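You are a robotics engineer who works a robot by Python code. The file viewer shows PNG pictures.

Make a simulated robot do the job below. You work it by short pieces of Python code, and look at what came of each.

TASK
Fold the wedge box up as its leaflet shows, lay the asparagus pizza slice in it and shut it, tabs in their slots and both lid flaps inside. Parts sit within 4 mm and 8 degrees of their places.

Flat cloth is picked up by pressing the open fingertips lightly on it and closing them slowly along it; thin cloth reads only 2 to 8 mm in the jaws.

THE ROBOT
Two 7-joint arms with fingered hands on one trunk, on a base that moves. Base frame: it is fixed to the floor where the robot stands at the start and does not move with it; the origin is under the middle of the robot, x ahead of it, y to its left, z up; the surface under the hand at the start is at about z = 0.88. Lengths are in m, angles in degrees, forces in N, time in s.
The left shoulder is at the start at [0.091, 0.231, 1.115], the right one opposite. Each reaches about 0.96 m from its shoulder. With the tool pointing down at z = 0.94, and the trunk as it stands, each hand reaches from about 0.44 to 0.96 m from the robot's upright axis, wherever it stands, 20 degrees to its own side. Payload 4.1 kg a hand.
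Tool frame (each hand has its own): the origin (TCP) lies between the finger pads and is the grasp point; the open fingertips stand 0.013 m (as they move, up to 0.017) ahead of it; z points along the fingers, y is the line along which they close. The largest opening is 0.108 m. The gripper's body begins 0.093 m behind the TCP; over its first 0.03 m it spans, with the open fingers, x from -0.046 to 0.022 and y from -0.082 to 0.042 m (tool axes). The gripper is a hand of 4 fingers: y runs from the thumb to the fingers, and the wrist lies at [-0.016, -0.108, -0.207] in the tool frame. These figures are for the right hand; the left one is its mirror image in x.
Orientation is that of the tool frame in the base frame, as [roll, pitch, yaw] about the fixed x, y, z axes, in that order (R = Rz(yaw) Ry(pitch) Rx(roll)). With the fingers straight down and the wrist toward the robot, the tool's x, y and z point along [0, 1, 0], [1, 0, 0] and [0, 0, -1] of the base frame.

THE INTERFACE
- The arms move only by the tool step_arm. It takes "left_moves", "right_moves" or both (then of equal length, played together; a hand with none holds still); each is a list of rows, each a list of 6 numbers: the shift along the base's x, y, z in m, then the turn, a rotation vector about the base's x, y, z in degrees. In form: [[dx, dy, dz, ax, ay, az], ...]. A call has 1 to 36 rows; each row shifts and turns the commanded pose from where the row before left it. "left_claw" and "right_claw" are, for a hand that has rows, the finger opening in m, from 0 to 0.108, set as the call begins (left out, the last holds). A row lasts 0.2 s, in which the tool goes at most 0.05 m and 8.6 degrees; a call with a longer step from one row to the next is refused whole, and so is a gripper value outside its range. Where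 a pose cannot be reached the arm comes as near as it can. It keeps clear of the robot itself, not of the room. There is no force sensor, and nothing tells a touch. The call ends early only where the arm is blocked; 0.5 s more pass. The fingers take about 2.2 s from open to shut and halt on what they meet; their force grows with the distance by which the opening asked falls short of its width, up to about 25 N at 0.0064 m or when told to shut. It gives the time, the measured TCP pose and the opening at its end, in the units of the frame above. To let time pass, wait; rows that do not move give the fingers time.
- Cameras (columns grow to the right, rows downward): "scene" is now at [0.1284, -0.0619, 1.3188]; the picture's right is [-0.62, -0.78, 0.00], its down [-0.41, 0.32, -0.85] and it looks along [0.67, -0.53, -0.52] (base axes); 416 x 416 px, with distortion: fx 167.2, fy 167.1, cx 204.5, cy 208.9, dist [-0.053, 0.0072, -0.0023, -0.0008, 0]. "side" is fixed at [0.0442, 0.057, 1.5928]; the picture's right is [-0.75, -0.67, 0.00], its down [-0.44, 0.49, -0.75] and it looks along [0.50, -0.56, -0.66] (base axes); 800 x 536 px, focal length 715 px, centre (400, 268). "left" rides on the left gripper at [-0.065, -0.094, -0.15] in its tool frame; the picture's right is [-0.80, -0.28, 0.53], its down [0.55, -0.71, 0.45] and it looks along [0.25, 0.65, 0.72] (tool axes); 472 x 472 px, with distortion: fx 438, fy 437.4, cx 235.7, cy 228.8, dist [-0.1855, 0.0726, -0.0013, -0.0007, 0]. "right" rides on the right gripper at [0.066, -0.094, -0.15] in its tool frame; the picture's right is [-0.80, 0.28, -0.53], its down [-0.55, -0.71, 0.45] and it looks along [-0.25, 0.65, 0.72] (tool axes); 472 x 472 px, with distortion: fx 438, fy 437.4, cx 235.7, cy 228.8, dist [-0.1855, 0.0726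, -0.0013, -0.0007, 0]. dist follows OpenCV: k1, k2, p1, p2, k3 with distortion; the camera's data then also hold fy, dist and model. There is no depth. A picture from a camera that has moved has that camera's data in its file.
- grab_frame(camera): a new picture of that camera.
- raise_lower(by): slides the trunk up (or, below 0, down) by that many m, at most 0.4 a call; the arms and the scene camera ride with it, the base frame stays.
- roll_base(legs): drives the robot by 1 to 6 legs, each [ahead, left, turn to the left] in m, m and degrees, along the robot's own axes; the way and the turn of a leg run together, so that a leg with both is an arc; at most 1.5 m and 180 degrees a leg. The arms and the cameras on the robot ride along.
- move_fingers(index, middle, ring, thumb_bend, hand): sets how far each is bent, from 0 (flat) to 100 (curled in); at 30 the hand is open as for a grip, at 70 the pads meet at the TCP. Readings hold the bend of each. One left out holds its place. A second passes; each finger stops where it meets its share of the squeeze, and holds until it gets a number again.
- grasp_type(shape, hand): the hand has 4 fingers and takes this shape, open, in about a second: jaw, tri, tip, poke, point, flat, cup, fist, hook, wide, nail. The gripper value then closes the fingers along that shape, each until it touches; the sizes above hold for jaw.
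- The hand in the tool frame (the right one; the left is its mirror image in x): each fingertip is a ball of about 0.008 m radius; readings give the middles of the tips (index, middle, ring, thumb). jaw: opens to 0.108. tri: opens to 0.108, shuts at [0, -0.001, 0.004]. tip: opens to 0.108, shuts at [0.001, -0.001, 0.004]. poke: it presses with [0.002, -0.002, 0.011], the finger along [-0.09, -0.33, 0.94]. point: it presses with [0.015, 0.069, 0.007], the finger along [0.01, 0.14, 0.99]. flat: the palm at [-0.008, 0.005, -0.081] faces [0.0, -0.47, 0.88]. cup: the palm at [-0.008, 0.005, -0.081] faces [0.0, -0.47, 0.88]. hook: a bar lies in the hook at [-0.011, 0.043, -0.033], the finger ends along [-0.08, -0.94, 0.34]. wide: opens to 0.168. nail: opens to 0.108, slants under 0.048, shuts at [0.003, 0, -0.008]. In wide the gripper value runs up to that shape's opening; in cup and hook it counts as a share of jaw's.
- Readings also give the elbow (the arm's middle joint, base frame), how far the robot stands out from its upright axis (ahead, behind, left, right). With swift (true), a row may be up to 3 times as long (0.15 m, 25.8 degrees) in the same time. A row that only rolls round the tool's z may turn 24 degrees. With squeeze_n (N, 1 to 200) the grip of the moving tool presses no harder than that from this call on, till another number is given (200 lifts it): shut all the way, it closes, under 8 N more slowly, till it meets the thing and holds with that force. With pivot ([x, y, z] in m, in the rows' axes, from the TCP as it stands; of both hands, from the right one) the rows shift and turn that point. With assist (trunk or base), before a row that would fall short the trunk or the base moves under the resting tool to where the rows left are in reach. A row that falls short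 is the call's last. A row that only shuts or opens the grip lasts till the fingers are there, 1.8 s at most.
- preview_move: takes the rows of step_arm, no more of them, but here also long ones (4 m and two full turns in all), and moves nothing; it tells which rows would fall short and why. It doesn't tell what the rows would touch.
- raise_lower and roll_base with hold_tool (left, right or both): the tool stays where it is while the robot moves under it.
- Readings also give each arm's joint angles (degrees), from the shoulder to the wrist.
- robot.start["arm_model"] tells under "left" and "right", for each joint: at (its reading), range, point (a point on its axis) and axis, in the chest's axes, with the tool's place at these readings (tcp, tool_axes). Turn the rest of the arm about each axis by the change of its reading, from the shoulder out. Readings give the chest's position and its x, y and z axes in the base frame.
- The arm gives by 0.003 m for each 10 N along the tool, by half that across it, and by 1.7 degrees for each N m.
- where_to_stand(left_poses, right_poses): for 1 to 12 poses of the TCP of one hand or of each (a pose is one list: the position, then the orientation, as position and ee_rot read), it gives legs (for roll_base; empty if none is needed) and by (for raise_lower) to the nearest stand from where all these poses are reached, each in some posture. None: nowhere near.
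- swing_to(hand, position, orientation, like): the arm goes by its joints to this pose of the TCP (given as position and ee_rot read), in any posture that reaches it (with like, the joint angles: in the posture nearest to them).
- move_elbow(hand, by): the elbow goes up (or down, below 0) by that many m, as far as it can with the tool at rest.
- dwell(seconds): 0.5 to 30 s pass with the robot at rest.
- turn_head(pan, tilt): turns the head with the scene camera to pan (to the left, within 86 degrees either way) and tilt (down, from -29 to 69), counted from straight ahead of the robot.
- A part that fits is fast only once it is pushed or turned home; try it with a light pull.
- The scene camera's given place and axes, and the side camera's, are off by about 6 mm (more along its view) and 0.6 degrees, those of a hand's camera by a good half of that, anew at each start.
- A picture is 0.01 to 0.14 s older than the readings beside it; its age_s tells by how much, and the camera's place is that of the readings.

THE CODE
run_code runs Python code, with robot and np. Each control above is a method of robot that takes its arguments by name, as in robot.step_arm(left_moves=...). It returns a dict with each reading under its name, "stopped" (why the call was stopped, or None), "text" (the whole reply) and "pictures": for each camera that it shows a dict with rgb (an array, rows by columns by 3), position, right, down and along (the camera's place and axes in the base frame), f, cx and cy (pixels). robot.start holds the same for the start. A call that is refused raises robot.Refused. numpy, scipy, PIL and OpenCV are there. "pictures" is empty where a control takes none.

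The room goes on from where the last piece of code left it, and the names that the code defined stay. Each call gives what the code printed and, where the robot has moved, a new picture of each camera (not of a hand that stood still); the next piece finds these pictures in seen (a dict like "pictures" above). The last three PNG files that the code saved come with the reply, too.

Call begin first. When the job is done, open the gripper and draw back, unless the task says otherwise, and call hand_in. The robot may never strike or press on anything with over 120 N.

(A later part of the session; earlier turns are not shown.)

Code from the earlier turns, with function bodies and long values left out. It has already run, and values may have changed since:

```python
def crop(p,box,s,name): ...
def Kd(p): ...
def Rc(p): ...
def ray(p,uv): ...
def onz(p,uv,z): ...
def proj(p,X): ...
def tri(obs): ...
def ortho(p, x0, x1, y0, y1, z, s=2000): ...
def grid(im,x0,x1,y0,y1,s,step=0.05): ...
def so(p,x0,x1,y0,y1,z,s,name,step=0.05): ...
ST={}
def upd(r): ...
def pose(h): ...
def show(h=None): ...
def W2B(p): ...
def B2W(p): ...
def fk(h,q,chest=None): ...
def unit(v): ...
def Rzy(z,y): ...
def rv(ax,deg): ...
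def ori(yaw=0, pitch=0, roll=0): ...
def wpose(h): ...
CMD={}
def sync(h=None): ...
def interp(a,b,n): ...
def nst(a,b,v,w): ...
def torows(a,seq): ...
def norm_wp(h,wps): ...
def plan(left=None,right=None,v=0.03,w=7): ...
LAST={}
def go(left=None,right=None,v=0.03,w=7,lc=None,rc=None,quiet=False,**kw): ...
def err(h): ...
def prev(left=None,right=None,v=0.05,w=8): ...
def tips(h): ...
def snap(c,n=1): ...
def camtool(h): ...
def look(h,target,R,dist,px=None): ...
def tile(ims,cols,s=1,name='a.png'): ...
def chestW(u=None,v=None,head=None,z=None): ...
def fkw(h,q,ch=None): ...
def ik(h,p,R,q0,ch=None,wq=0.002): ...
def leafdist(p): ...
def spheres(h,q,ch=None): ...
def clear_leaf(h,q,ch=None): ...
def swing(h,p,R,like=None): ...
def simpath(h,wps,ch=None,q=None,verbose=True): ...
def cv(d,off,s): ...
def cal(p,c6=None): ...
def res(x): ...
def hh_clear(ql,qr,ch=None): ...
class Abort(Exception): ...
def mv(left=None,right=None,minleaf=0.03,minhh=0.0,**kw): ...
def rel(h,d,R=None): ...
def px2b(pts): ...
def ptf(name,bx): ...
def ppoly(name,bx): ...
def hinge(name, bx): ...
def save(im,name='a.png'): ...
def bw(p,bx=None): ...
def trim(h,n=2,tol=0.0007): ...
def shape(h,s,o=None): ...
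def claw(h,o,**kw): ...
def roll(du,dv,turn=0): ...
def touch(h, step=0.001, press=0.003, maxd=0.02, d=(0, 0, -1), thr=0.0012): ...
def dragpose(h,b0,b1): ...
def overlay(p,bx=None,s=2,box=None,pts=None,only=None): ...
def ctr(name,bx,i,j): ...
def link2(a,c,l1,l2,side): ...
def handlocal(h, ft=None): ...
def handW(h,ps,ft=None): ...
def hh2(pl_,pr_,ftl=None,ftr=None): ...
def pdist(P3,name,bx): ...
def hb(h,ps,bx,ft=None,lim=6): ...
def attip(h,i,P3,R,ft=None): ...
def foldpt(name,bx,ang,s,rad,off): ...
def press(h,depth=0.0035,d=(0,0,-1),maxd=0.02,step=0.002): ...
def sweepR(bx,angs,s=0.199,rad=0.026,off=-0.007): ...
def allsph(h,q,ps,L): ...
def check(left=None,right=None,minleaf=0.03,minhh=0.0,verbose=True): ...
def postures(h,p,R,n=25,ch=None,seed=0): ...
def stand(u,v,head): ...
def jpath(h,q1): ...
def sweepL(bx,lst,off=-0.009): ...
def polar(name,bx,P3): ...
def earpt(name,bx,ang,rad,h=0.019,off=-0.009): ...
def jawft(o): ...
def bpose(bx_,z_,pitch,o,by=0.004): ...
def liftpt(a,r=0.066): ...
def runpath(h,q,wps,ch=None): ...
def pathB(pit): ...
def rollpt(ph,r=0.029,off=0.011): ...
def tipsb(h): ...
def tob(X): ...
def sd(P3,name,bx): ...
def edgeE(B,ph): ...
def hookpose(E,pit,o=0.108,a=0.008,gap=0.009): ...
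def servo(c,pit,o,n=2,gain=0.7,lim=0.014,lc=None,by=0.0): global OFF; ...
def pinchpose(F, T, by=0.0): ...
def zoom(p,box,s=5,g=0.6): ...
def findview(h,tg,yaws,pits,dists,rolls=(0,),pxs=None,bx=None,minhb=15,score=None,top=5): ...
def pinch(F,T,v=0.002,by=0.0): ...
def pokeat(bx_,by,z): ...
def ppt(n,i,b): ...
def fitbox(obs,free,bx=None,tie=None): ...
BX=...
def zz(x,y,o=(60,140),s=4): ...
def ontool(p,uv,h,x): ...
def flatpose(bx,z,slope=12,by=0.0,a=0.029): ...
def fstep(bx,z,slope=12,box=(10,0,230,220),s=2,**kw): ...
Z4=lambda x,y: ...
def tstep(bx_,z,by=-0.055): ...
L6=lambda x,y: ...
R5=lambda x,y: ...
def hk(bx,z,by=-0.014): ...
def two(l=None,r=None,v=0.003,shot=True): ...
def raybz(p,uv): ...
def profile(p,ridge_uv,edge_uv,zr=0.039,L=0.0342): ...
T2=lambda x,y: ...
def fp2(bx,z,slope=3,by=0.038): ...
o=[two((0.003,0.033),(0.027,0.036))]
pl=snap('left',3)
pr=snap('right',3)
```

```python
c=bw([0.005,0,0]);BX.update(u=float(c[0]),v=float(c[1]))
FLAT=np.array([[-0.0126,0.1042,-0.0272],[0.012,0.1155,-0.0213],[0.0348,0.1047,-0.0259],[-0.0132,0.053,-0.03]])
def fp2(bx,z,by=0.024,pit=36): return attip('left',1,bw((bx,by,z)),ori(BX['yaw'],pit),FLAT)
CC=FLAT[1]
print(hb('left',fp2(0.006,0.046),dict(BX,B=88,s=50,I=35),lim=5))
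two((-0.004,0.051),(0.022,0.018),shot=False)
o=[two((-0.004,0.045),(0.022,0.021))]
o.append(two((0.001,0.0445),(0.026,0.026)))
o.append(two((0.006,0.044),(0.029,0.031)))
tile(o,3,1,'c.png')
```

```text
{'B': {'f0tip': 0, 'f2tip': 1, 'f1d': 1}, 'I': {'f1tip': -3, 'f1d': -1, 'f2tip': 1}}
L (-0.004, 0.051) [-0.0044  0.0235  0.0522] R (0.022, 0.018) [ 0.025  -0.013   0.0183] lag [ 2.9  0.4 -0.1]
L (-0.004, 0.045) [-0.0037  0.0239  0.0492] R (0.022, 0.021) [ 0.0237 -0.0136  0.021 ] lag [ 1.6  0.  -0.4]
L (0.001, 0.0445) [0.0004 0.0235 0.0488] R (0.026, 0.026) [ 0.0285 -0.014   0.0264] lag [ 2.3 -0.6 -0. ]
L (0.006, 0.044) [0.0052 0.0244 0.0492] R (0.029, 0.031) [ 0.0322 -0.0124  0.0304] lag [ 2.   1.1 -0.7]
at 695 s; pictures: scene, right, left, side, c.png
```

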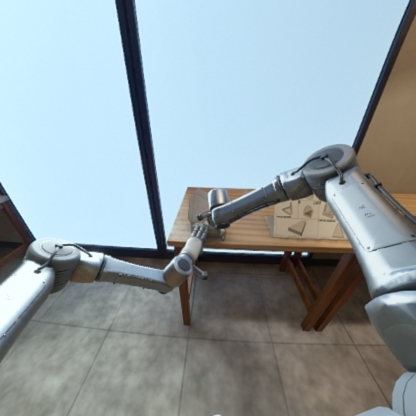

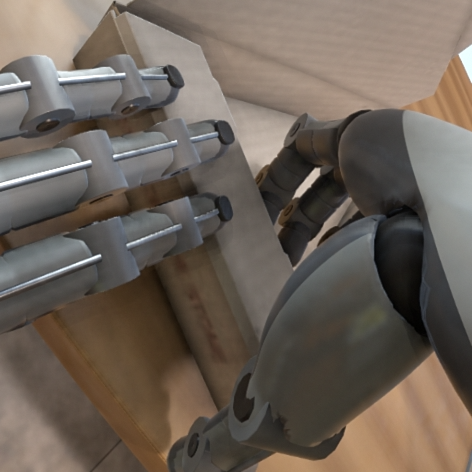

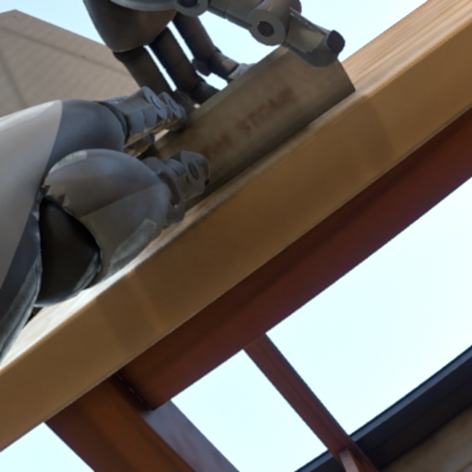

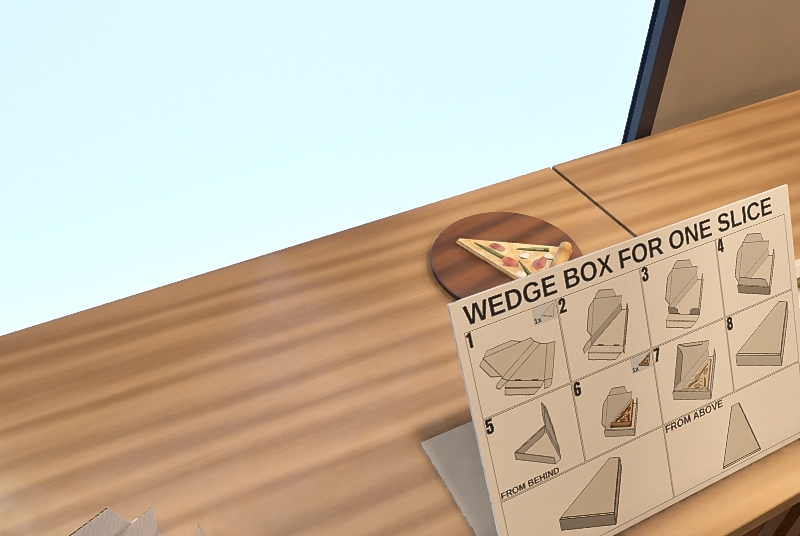

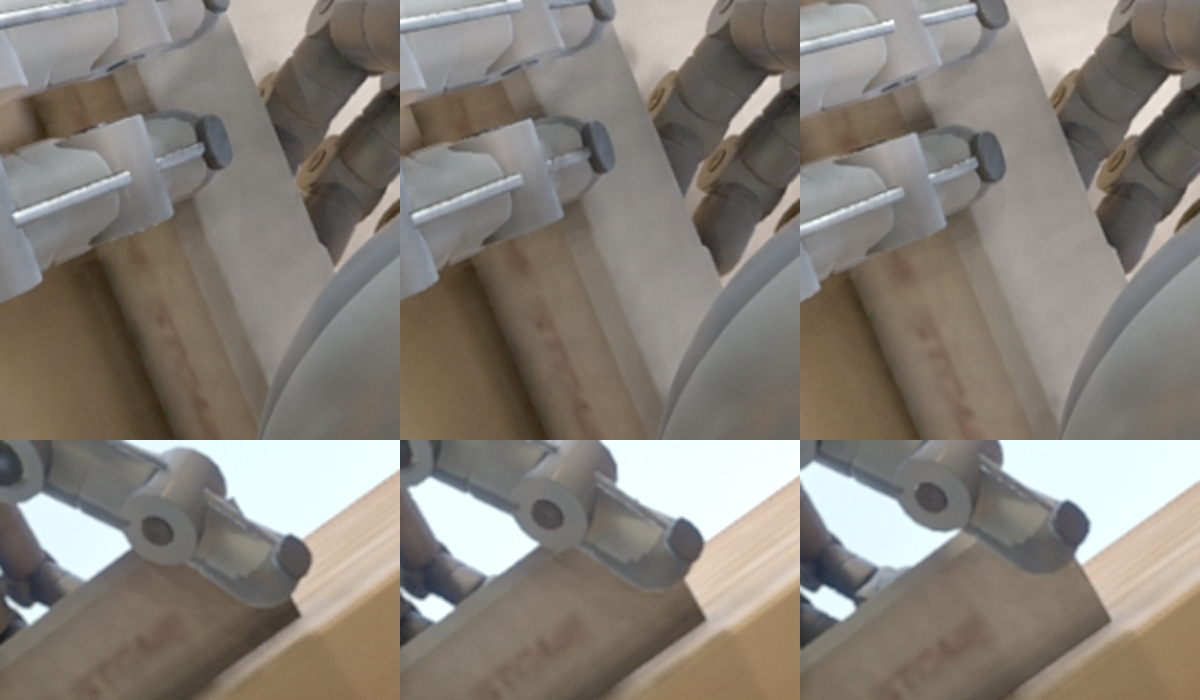

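```python
p=LAST['pr'];profile(p,T2(210,290),T2(290,190),0.039);print(tob(np.array(onz(cal(p),T2(85,360),BX['z']-0.0015)).reshape(3)))
o=[two((0.006,0.0435),(0.028,0.036))]
o.append(two((0.006,0.043),(0.027,0.041)))
o.append(two((0.006,0.043),(0.026,0.046)))
tile(o,3,1,'c.png')
```

```text
ridge [0.0015 0.039 ] edge [(array([0.0355, 0.037 ]), 3)]
[-0.0051 -0.0347 -0.0015]
L (0.006, 0.0435) [0.0049 0.0244 0.0493] R (0.028, 0.036) [ 0.031  -0.0116  0.0362] lag [1.9 1.9 0.1]
L (0.006, 0.043) [0.0045 0.0244 0.0489] R (0.027, 0.041) [ 0.0304 -0.0129  0.0394] lag [ 2.7  0.2 -1.8]
L (0.006, 0.043) [0.0044 0.0245 0.0501] R (0.026, 0.046) [ 0.0292 -0.0133  0.0447] lag [ 2.2 -0.1 -0.6]
at 700 s; pictures: scene, right, left, side, c.png
```

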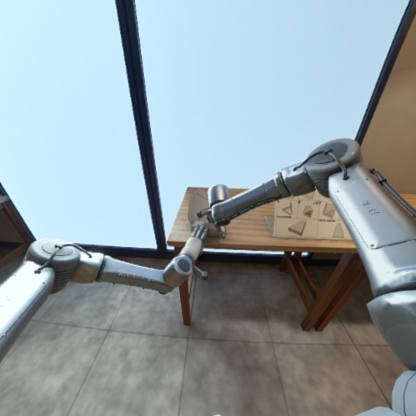

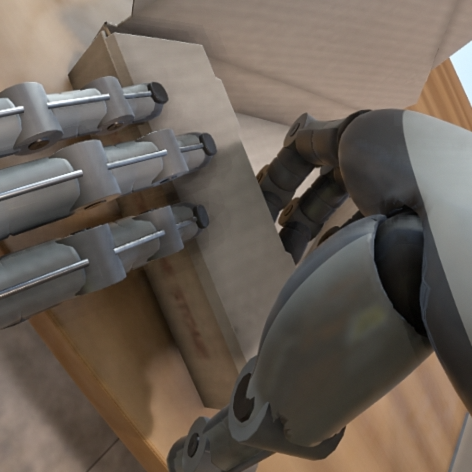

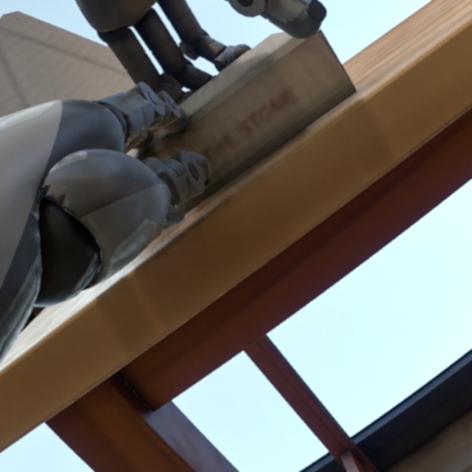

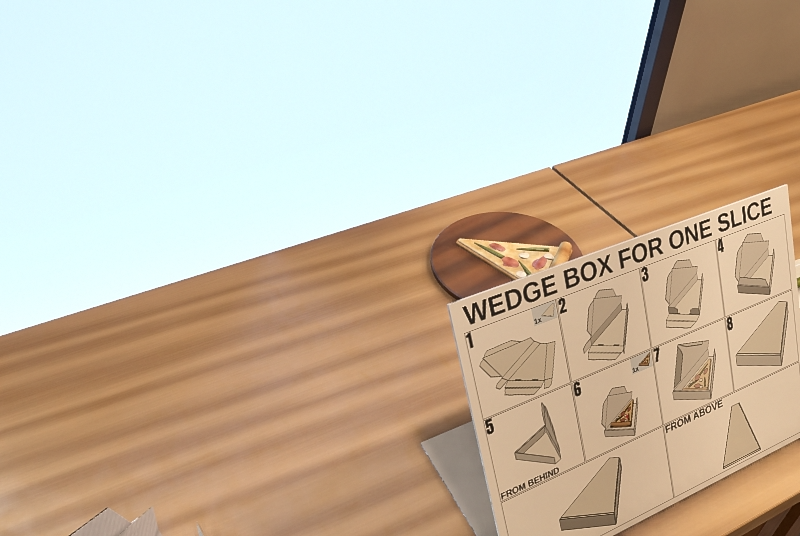

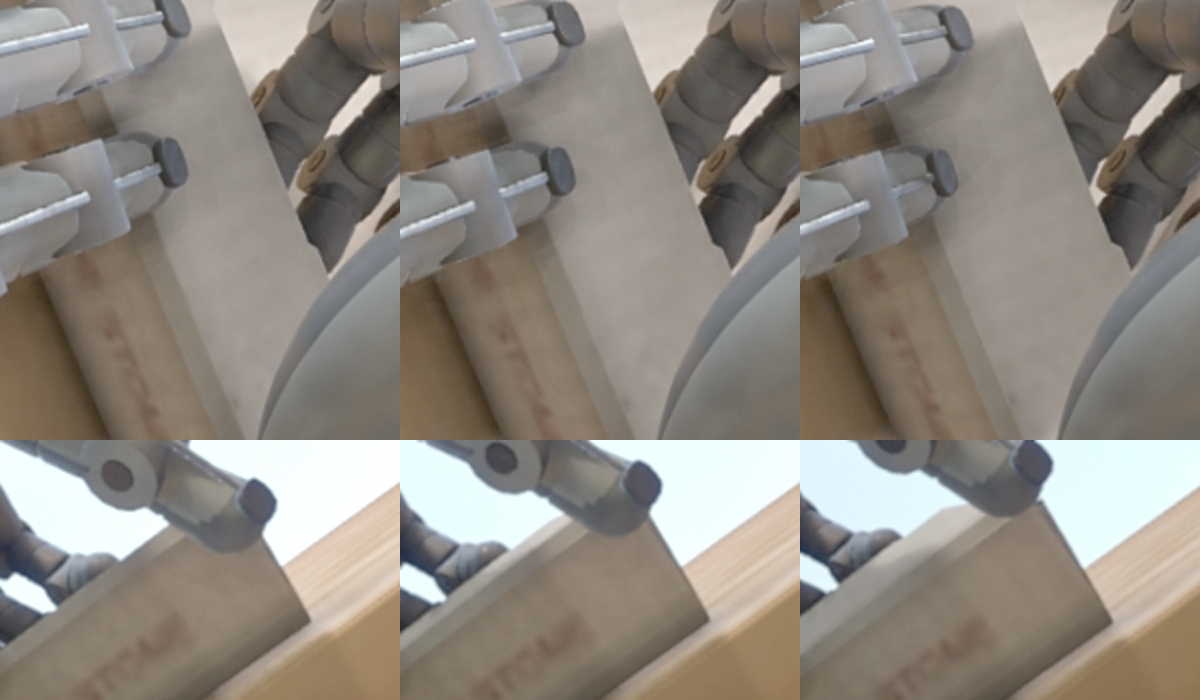

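```python
p=LAST['pr'];profile(p,T2(165,310),T2(275,180),0.039)
o=[two((0.006,0.043),(0.0245,0.050))];upd(robot.dwell(seconds=1.5))
two((0.006,0.044),(0.027,0.040),shot=False)
two((0.006,0.046),(0.029,0.028),shot=False)
o.append(two((0.006,0.047),(0.030,0.018)))
go(right=[hk(0.05,0.017,-0.008),hk(0.056,0.025,-0.006),hk(0.056,0.07,-0.016)],v=0.006,quiet=True)
two((0.005,0.053),None,shot=False)
o.append(two((-0.005,0.062),None))
tile(o,3,1,'c.png')
```

```text
ridge [-0.0028  0.039 ] edge [(array([0.0294, 0.0505]), -20)]
L (0.006, 0.043) [0.0052 0.0238 0.0504] R (0.0245, 0.05) [ 0.0265 -0.013   0.0487] lag [1.1 0.4 0.1]
L (0.006, 0.044) [0.0052 0.0226 0.0502] R (0.027, 0.04) [ 0.0299 -0.0123  0.0381] lag [ 2.   1.2 -1.5]
L (0.006, 0.046) [0.0062 0.0224 0.049 ] R (0.029, 0.028) [ 0.0311 -0.0125  0.0296] lag [1.3 1.2 1.9]
L (0.006, 0.047) [0.0066 0.0224 0.0485] R (0.03, 0.018) [ 0.0315 -0.0129  0.0178] lag [0.6 0.9 0.2]
L (0.005, 0.053) [0.006  0.0253 0.0545] R None [ 0.059  -0.0148  0.069 ] lag [ 2.1  0.7 -0.6]
L (-0.005, 0.062) [-0.0046  0.0245  0.0642] R None [ 0.059  -0.0148  0.069 ] lag [ 2.   0.8 -0.6]
at 715 s; pictures: scene, right, left, side, c.png
```

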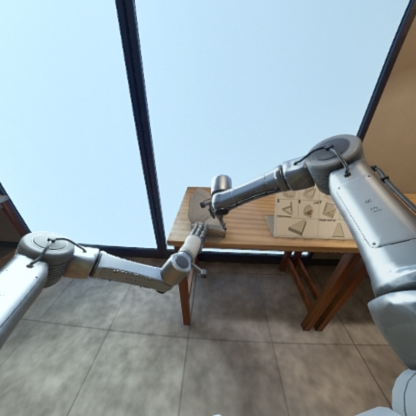

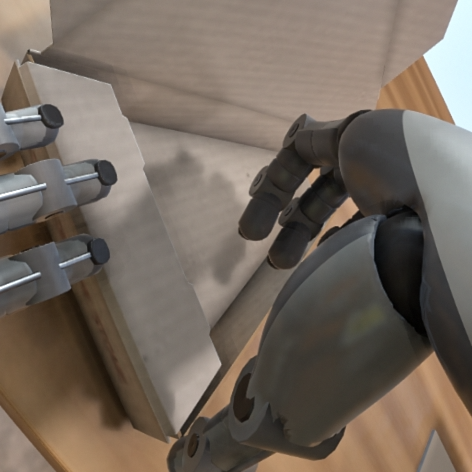

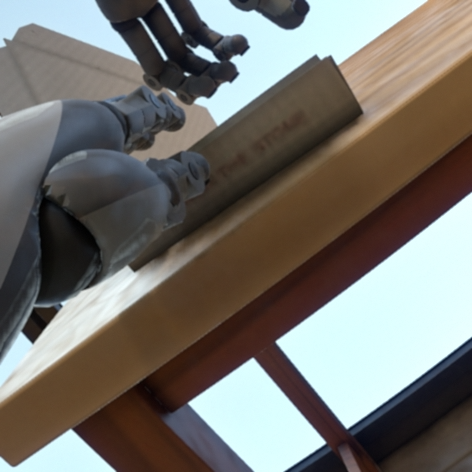

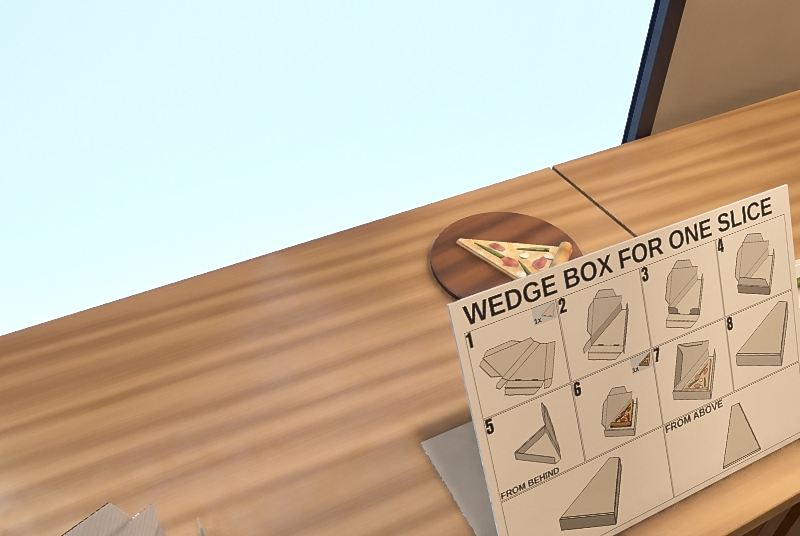

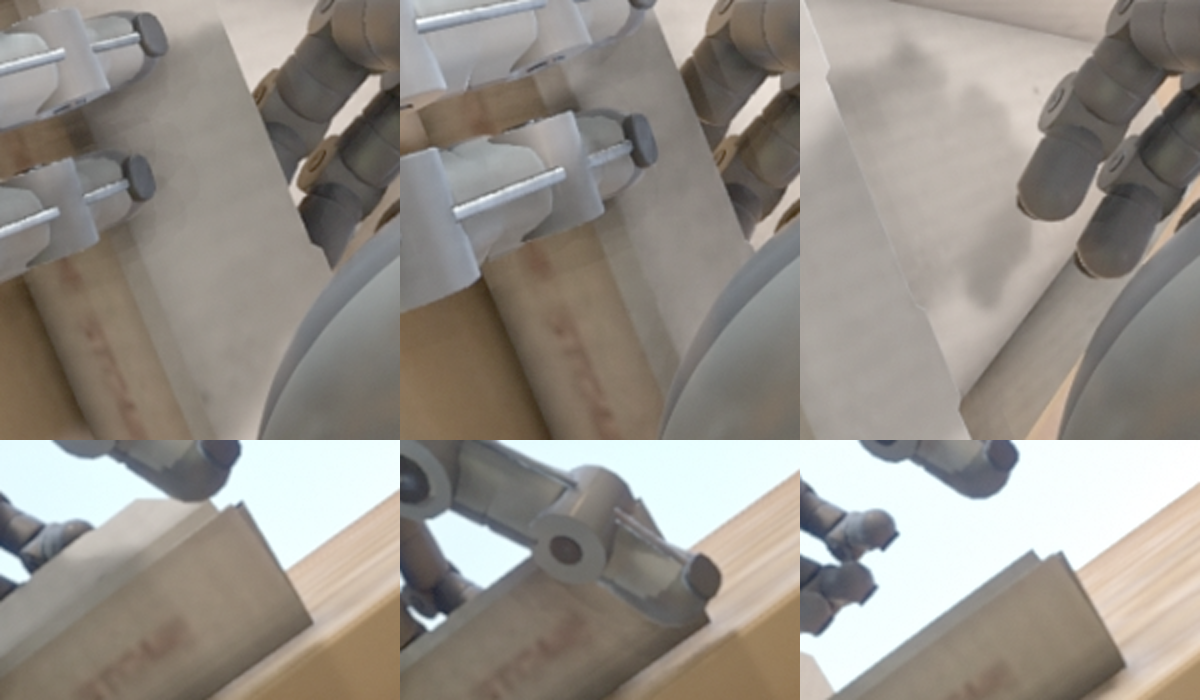

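```python
pl=snap('left',3);pr=snap('right',3)
obs=[(pr,'I','o11',(111,85)),(pr,'I','o2',(221,364)),(pr,'B','o1',(134,428)),(pr,'I','o1',(176,431)),(pr,'I','o0',(24,62)),(pl,'B','o1',(362.5,113)),(pl,'B','o2',(329,56)),(pl,'s','o2',(316,55)),(pl,'B','o0',(136,271))]
b=fitbox(obs,['u','v','yaw','B','s','I'])
tile([overlay(pr,b,1.4,only=['base','B','I','R']),overlay(pl,b,1.4,only=['B','s'])],2,1,'c.png')
```

```text
{'u': 0.261, 'v': 0.1449, 'yaw': -12.7621, 'B': 79.682, 's': 59.3056, 'I': 40.4672} res [-2.4 -3.3 -0.7 -0.4 -0.5 -2.4 -2.3 -2.6  2.7 -0.5  4.1 -3.7  3.2 -2.1  1.4 -2.4 -1.9 -0.7]
at 715 s; pictures: c.png
```

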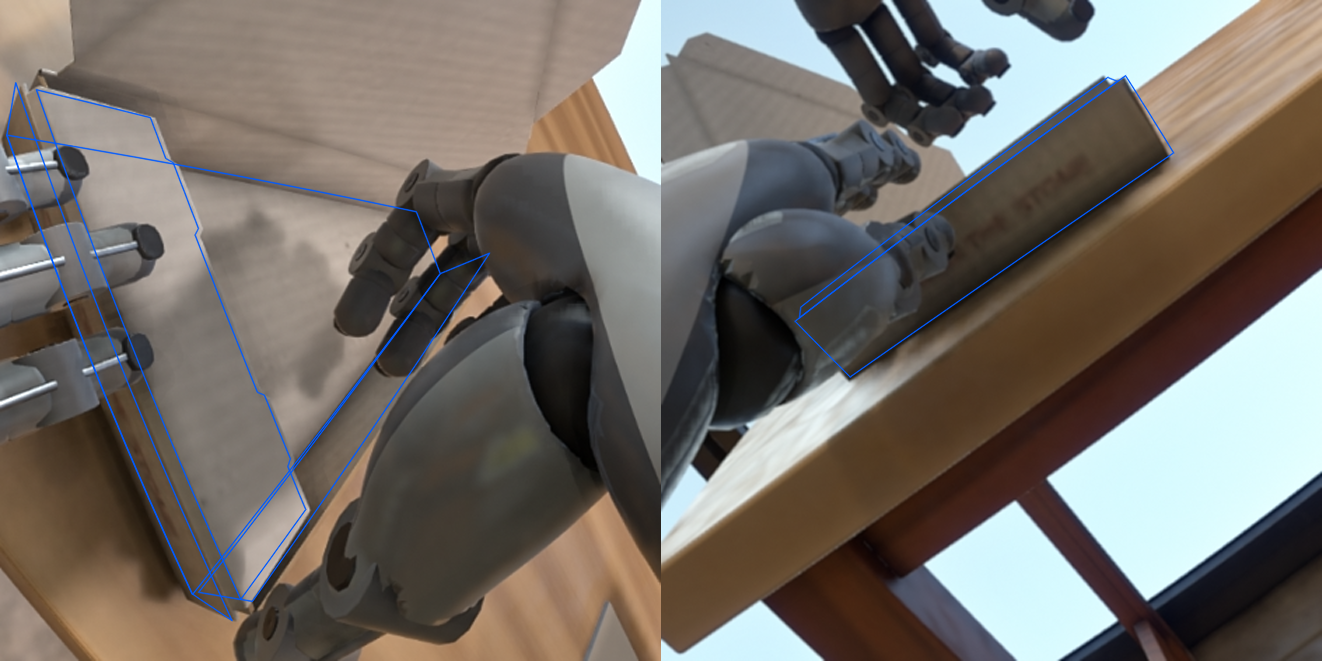

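```python
BX.update(b)
def fp2(bx,z,slope=5,by=0.038): return flatpose(bx,z,slope,by,0.034)
CC=np.array([0.011,0.034*0.755+0.0804*0.656,0.034*0.656-0.0804*0.755])
def rjft(o): return jawft(o)*[-1,1,1]
def rj(bx,z,o,pit=6,by=-0.033): return attip('right',1,bw((bx,by,z)),ori(BX['yaw'],pit),rjft(o))
q0=np.array(ST['right_joint angles'],float)
for (x,z,o,bb) in ((0.027,0.06,0.022,dict(B=88,s=55,I=40)),(0.027,0.034,0.022,dict(B=89,s=70,I=51)),(0.0132,0.0135,0.007,dict(B=90,s=90,I=90))):
    ps=rj(x,z,o);q,e1,e2=ik('right',*ps,q0)
    print(hh2(fp2(0.002,0.039),ps,None,rjft(o)),hb('right',ps,dict(BX,**bb),rjft(o),lim=4),np.round(q).astype(int),round(e1,1),tob(ps[0]+ps[1].apply(rjft(o))).round(4).tolist())
mv(right=rel('right',[0,-0.01,0.03]),minhh=0.003)
shape('right','jaw',0.022);upd(robot.dwell(seconds=1.5))
print(ST['right_fingertips'],rjft(0.022))
```

```text
(17, 'f0tip', 'f0tip') {} [ 100   45 -114   97   56  -64  116] 0.0 [[0.027, -0.014, 0.0603], [0.027, -0.033, 0.06], [0.0266, -0.0505, 0.0636], [-0.0109, -0.0235, 0.0567]]
(13, 'f0tip', 'f0d') {'B': {'ttip': 2}, 'I': {'f1tip': 0, 'f0tip': 0, 'f2tip': 3}} [  97   44 -114   96   53  -64  117] 0.0 [[0.027, -0.014, 0.0343], [0.027, -0.033, 0.034], [0.0266, -0.0505, 0.0376], [-0.0109, -0.0235, 0.0307]]
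(12, 'f0tip', 'f0m') {'eR': {'f2tip': 2, 'f1tip': 3}, 'B': {'ttip': 2}, 'I': {'f2tip': 0, 'f0tip': 0, 'f1tip': 0}} [  95   43 -113   97   51  -65  119] 0.0 [[0.0132, -0.014, 0.0138], [0.0132, -0.033, 0.0135], [0.0128, -0.0505, 0.0171], [-0.0097, -0.0224, 0.0115]]
right at [0.2792 0.0814 0.9705] err mm [ 2.1 -0.3 -0.7] deg [-0.   0.1  0.2] bend [54.0, 52.0, 58.0, 35.0] elb [-0.02 -0.16  1.32] q [ 106   48 -117   91   77  -50   63]
[[0.0079, 0.0185, 0.0031], [-0.0103, 0.019, 0.0037], [-0.0273, 0.0183, -0.0006], [-0.0011, -0.0198, 0.0022]] [[ 0.0089  0.019   0.004 ]
 [-0.0101  0.019   0.0043]
 [-0.0276  0.019   0.0007]
 [-0.0006 -0.019   0.0036]]
at 721 s; pictures: scene, right, side
```

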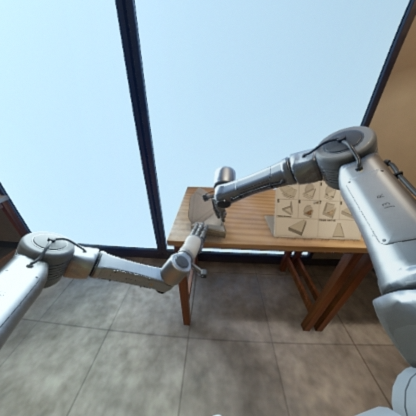

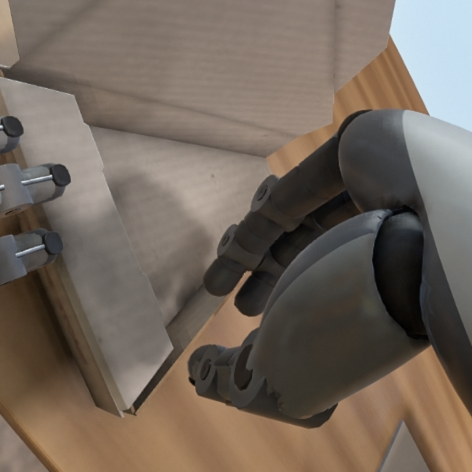

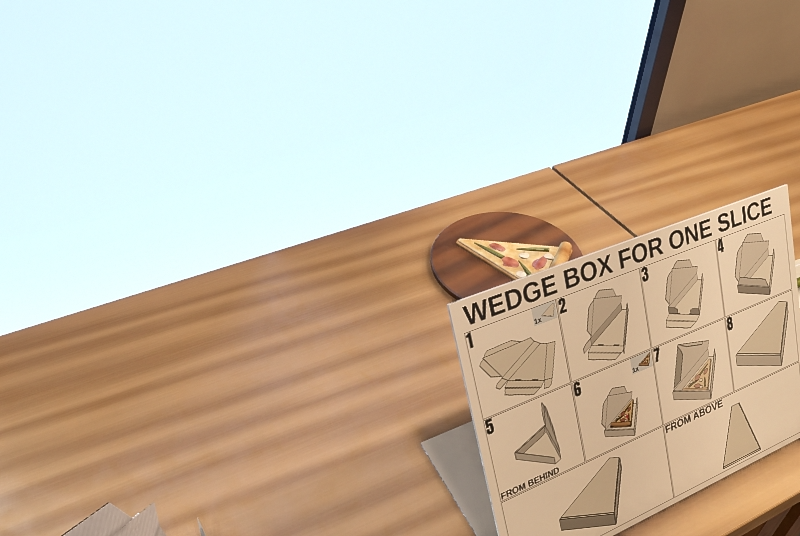

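```python
def two(l=None,r=None,v=0.003,shot=True,dw=0.5):
    go(left=fp2(*l) if l else None,right=rj(*r) if r else None,rc=float(max(r[2],0)) if r and abs(r[2]-LAST.get('ro',0.022))>1e-6 else None,v=v,w=2,quiet=True);upd(robot.dwell(seconds=dw))
    if r: LAST['ro']=r[2]
    p,R=wpose('left');print('L',l,tob(p+R.apply(CC)).round(4),'R',r,tipsb('right')[[0,1,3]][:,[0,2]].round(4).tolist(),'o',ST['right_opening'],'lag',((wpose('right')[0]-CMD['right'][0])*1000).round(1))
    if shot:
        LAST['pr']=snap('right',1);LAST['pl']=snap('left',1)
        return np.vstack([zoom(LAST['pr'],(100,200,300,420),2,0.6),zoom(LAST['pl'],(220,0,420,130),2,0.6)])
LAST['ro']=0.022
go(left=[fp2(-0.008,0.058),fp2(-0.004,0.047)],v=0.008,quiet=True);trim('left')
mv(right=[rj(0.026,0.085,0.022),rj(0.026,0.058,0.022)],minhh=0.002);trim('right')
two((-0.004,0.038),None,shot=False)
o=[two((0.0015,0.037),(0.026,0.046,0.022))]
o.append(two((0.0025,0.0365),(0.027,0.036,0.022)))
o.append(two((0.003,0.036),(0.027,0.028,0.022)))
tile(o,3,1,'c.png')
```

```text
right at [0.2638 0.1223 0.9396] err mm [ 1.4  1.2 -0.2] deg [ 0.1  0.1 -0.2] bend [62.0, 62.0, 62.0, 62.0] elb [-0.02 -0.14  1.29] q [ 102   44 -117   98   57  -63  118]
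L (-0.004, 0.038) [-0.0048  0.0395  0.0412] R None [[0.0252, 0.061], [0.0257, 0.0605], [-0.013, 0.0576]] o 0.0219 lag [-0.1  0.4  1.7]
L (0.0015, 0.037) [0.0009 0.0392 0.04  ] R (0.026, 0.046, 0.022) [[0.0245, 0.0486], [0.025, 0.0481], [-0.0137, 0.0452]] o 0.0219 lag [-0.8  0.9  1.3]
L (0.0025, 0.0365) [0.0022 0.0387 0.0386] R (0.027, 0.036, 0.022) [[0.0254, 0.0388], [0.0261, 0.0382], [-0.0128, 0.0354]] o 0.0215 lag [-0.7  1.6  1.5]
L (0.003, 0.036) [0.0023 0.0391 0.0374] R (0.027, 0.028, 0.022) [[0.026, 0.0299], [0.0254, 0.0293], [-0.0128, 0.0269]] o 0.0217 lag [-0.9  0.4  1.1]
at 734 s; pictures: scene, right, left, side, c.png
```

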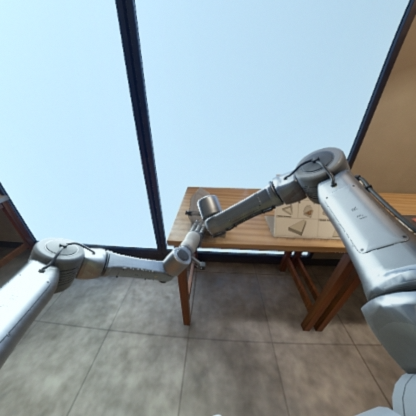

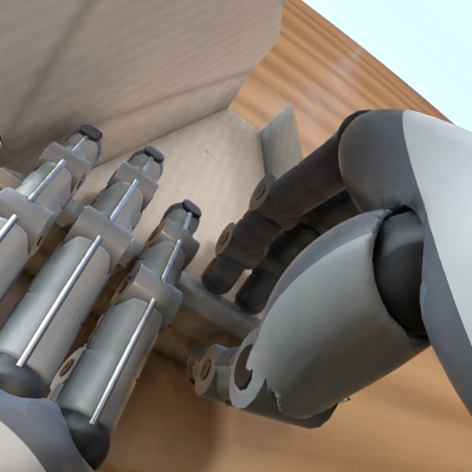

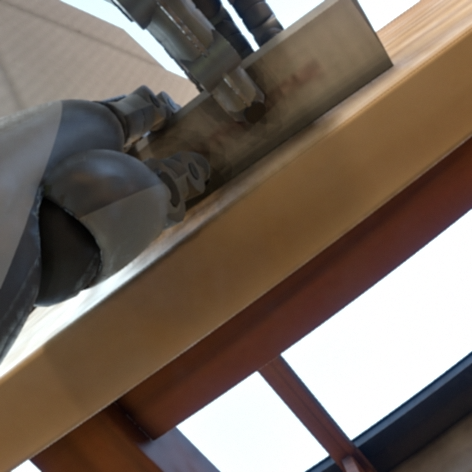

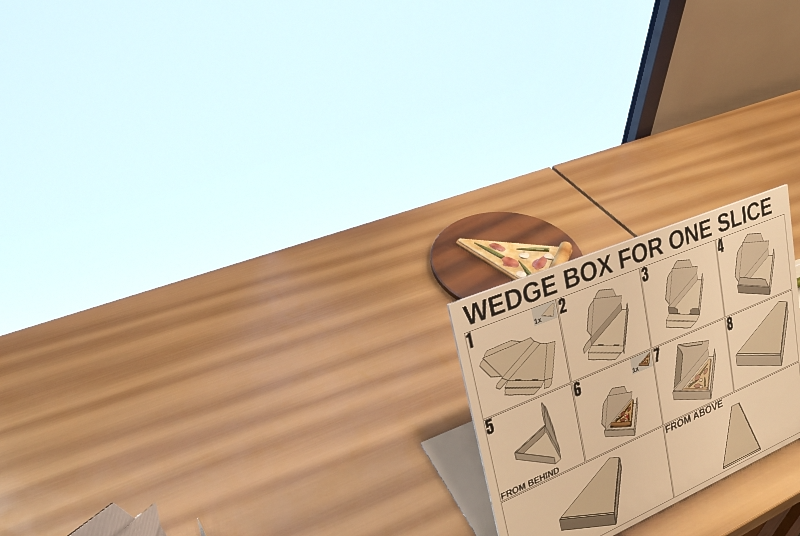

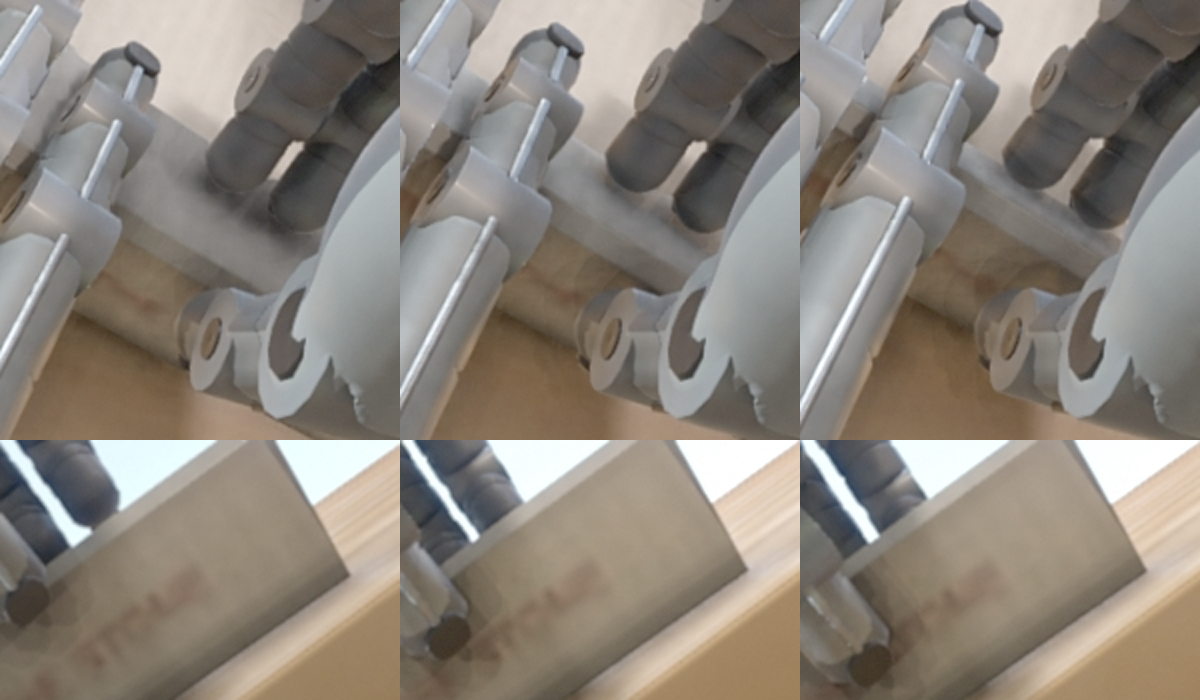

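```python
o=[two((0.003,0.0355),(0.0255,0.0215,0.0185))]
o.append(two((0.003,0.035),(0.0215,0.016,0.0145)))
o.append(two((0.003,0.035),(0.0175,0.014,0.0105)))
tile(o,3,1,'c.png')
```

```text
L (0.003, 0.0355) [0.0008 0.0393 0.0416] R (0.0255, 0.0215, 0.0185) [[0.0265, 0.0259], [0.0264, 0.0263], [-0.008, 0.0229]] o 0.0208 lag [0.6 0.9 4.4]
L (0.003, 0.035) [0.0016 0.039  0.0398] R (0.0215, 0.016, 0.0145) [[0.023, 0.0232], [0.0252, 0.0247], [-0.007, 0.0215]] o 0.0189 lag [1.4 0.2 7.1]
L (0.003, 0.035) [0.0014 0.0392 0.0378] R (0.0175, 0.014, 0.0105) [[0.022, 0.0239], [0.0229, 0.0246], [-0.0094, 0.022]] o 0.0188 lag [1.3 1.4 8.8]
at 739 s; pictures: scene, right, side, c.png
```

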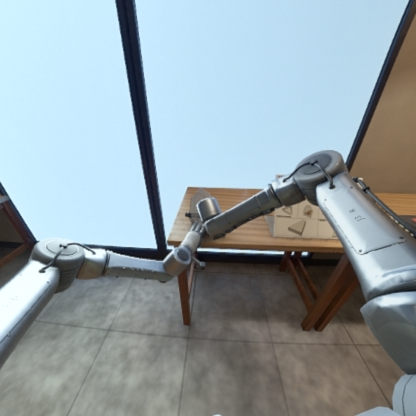

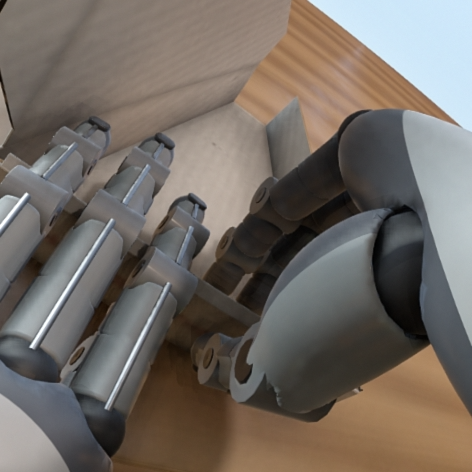

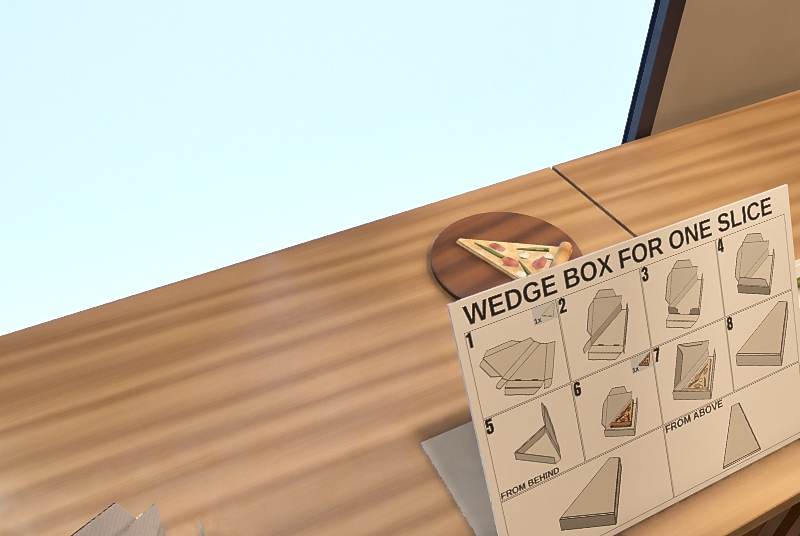

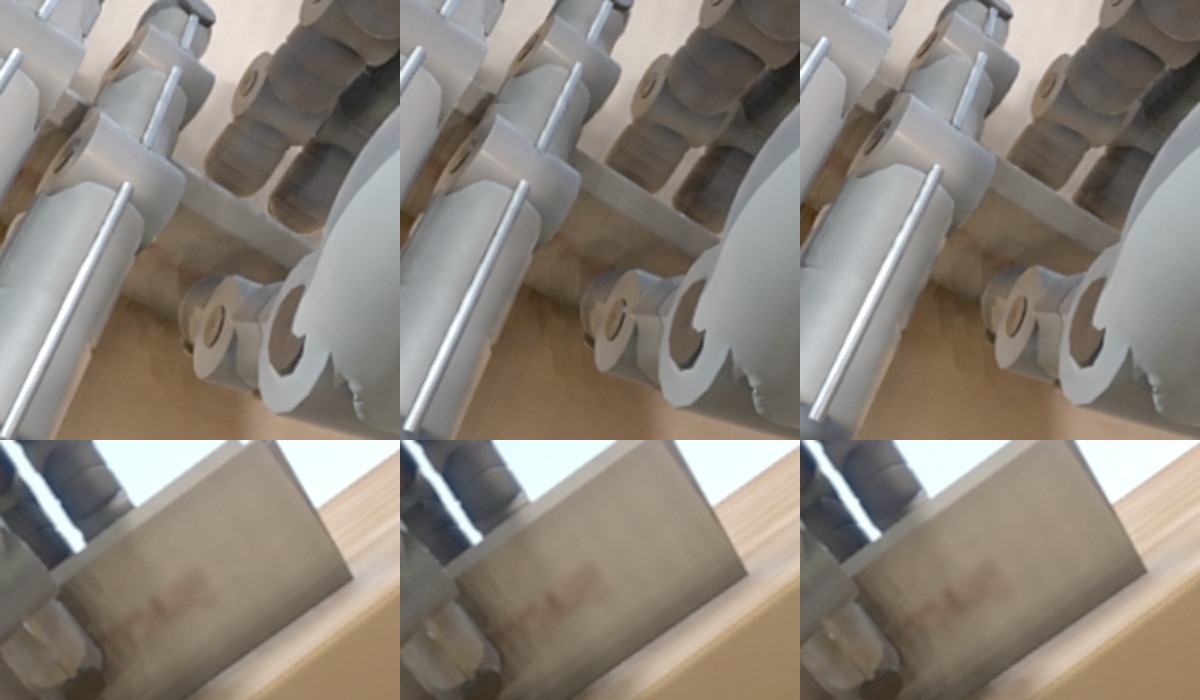

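```python
def rt(pit,o,ask=None,T=(-0.0095,0.020),l=None):
    ps=attip('right',3,bw((T[0],-0.0232,T[1])),ori(BX['yaw'],pit),rjft(o))
    go(right=ps,left=fp2(*l) if l else None,rc=ask,v=0.002,w=1.5,quiet=True);upd(robot.dwell(seconds=0.6))
    p,R=wpose('left');print('pit',pit,'L',tob(p+R.apply(CC)).round(4),tipsb('right')[[0,1,3]][:,[0,2]].round(4).tolist(),'o',ST['right_opening'],'lag',((wpose('right')[0]-CMD['right'][0])*1000).round(1))
    LAST['pr']=snap('right',1);LAST['pl']=snap('left',1)
    return np.vstack([zoom(LAST['pr'],(100,200,300,420),2,0.6),zoom(LAST['pl'],(220,0,420,130),2,0.6)])
print(check(right=attip('right',3,bw((-0.0095,-0.0232,0.02)),ori(BX['yaw'],-17),rjft(0.008))))
o=[rt(3,0.0175),rt(-3,0.015),rt(-8,0.0125,0.007)]
tile(o,3,1,'c.png')
```

```text
check ok leaf 0.241 hh 0.016 ik 0.0 {'right': [96, 41, -107, 80, 86, -60, 88]} 
True
pit 3 L [0.0018 0.0394 0.0375] [[0.0219, 0.0229], [0.0226, 0.0233], [-0.0084, 0.0208]] o 0.0167 lag [0.2 1.8 1.4]
pit -3 L [0.0009 0.0399 0.0409] [[0.0179, 0.0206], [0.019, 0.0211], [-0.0081, 0.0226]] o 0.0127 lag [-0.4  0.   2.3]
pit -8 L [0.0012 0.0399 0.0396] [[0.0166, 0.0184], [0.0172, 0.0188], [-0.0078, 0.0217]] o 0.0113 lag [0.6 1.4 2.2]
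at 745 s; pictures: scene, right, left, side, c.png
```

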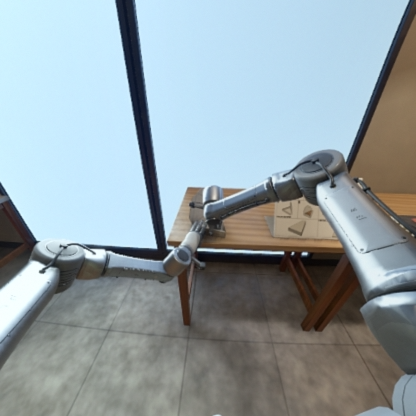

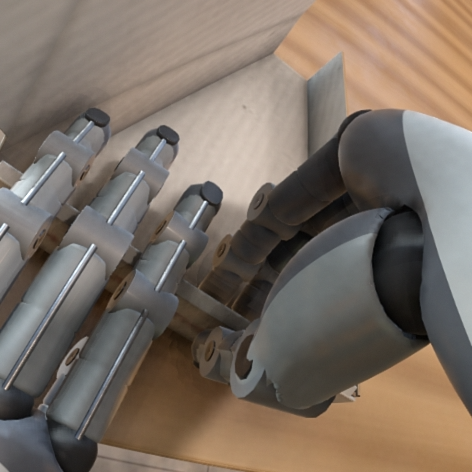

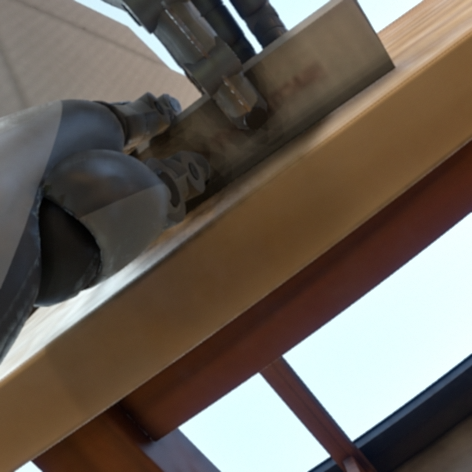

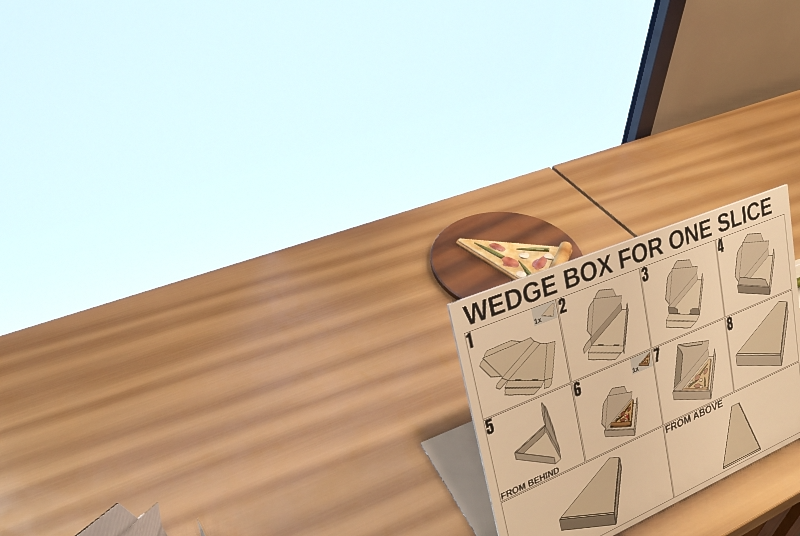

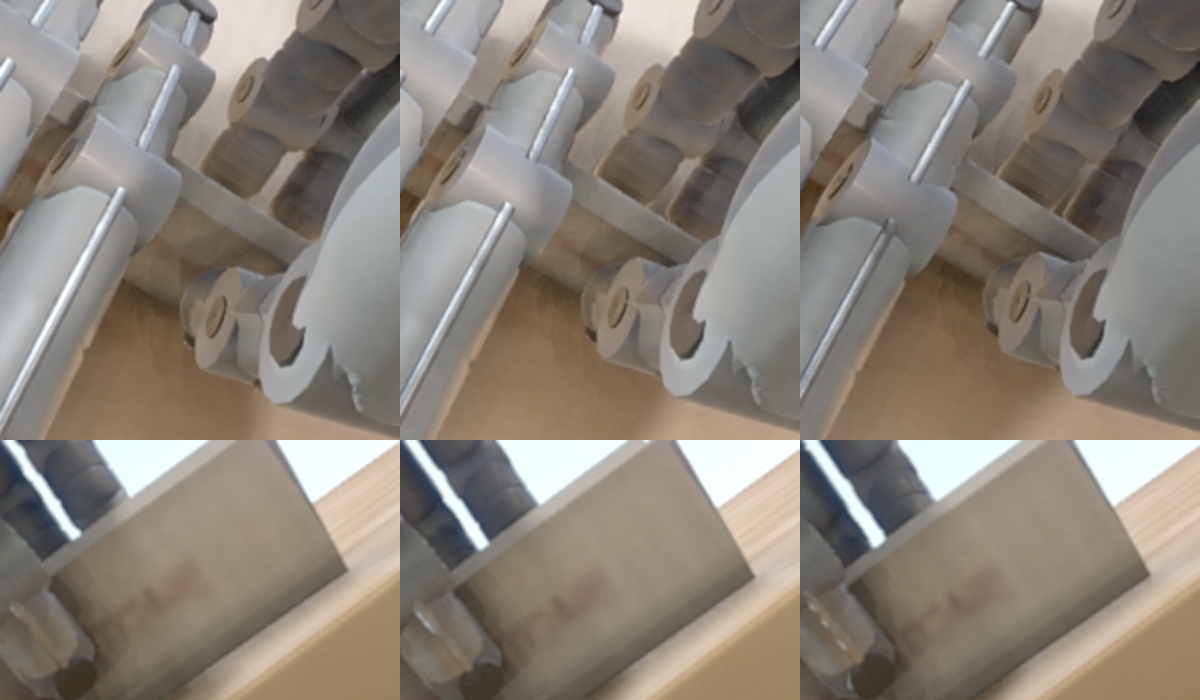

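```python
o=[rt(-12,0.0105,None,T=(-0.009,0.020)),rt(-16,0.008,0.003,T=(-0.009,0.020))]
pl=snap('left',4);print(tob(cal(pl)['position']))
save(zoom(pl,(260,0,410,90),8,0.6),'c.png')
```

```text
pit -12 L [0.0019 0.0394 0.0385] [[0.0156, 0.0177], [0.0176, 0.0179], [-0.008, 0.0223]] o 0.0111 lag [0.8 1.4 2.6]
pit -16 L [0.0009 0.0389 0.0374] [[0.0137, 0.0167], [0.0157, 0.017], [-0.0074, 0.0245]] o 0.0096 lag [0.5 1.1 3.1]
[-0.2048 -0.0348  0.0206]
at 748 s; pictures: scene, right, left, side, c.png
```

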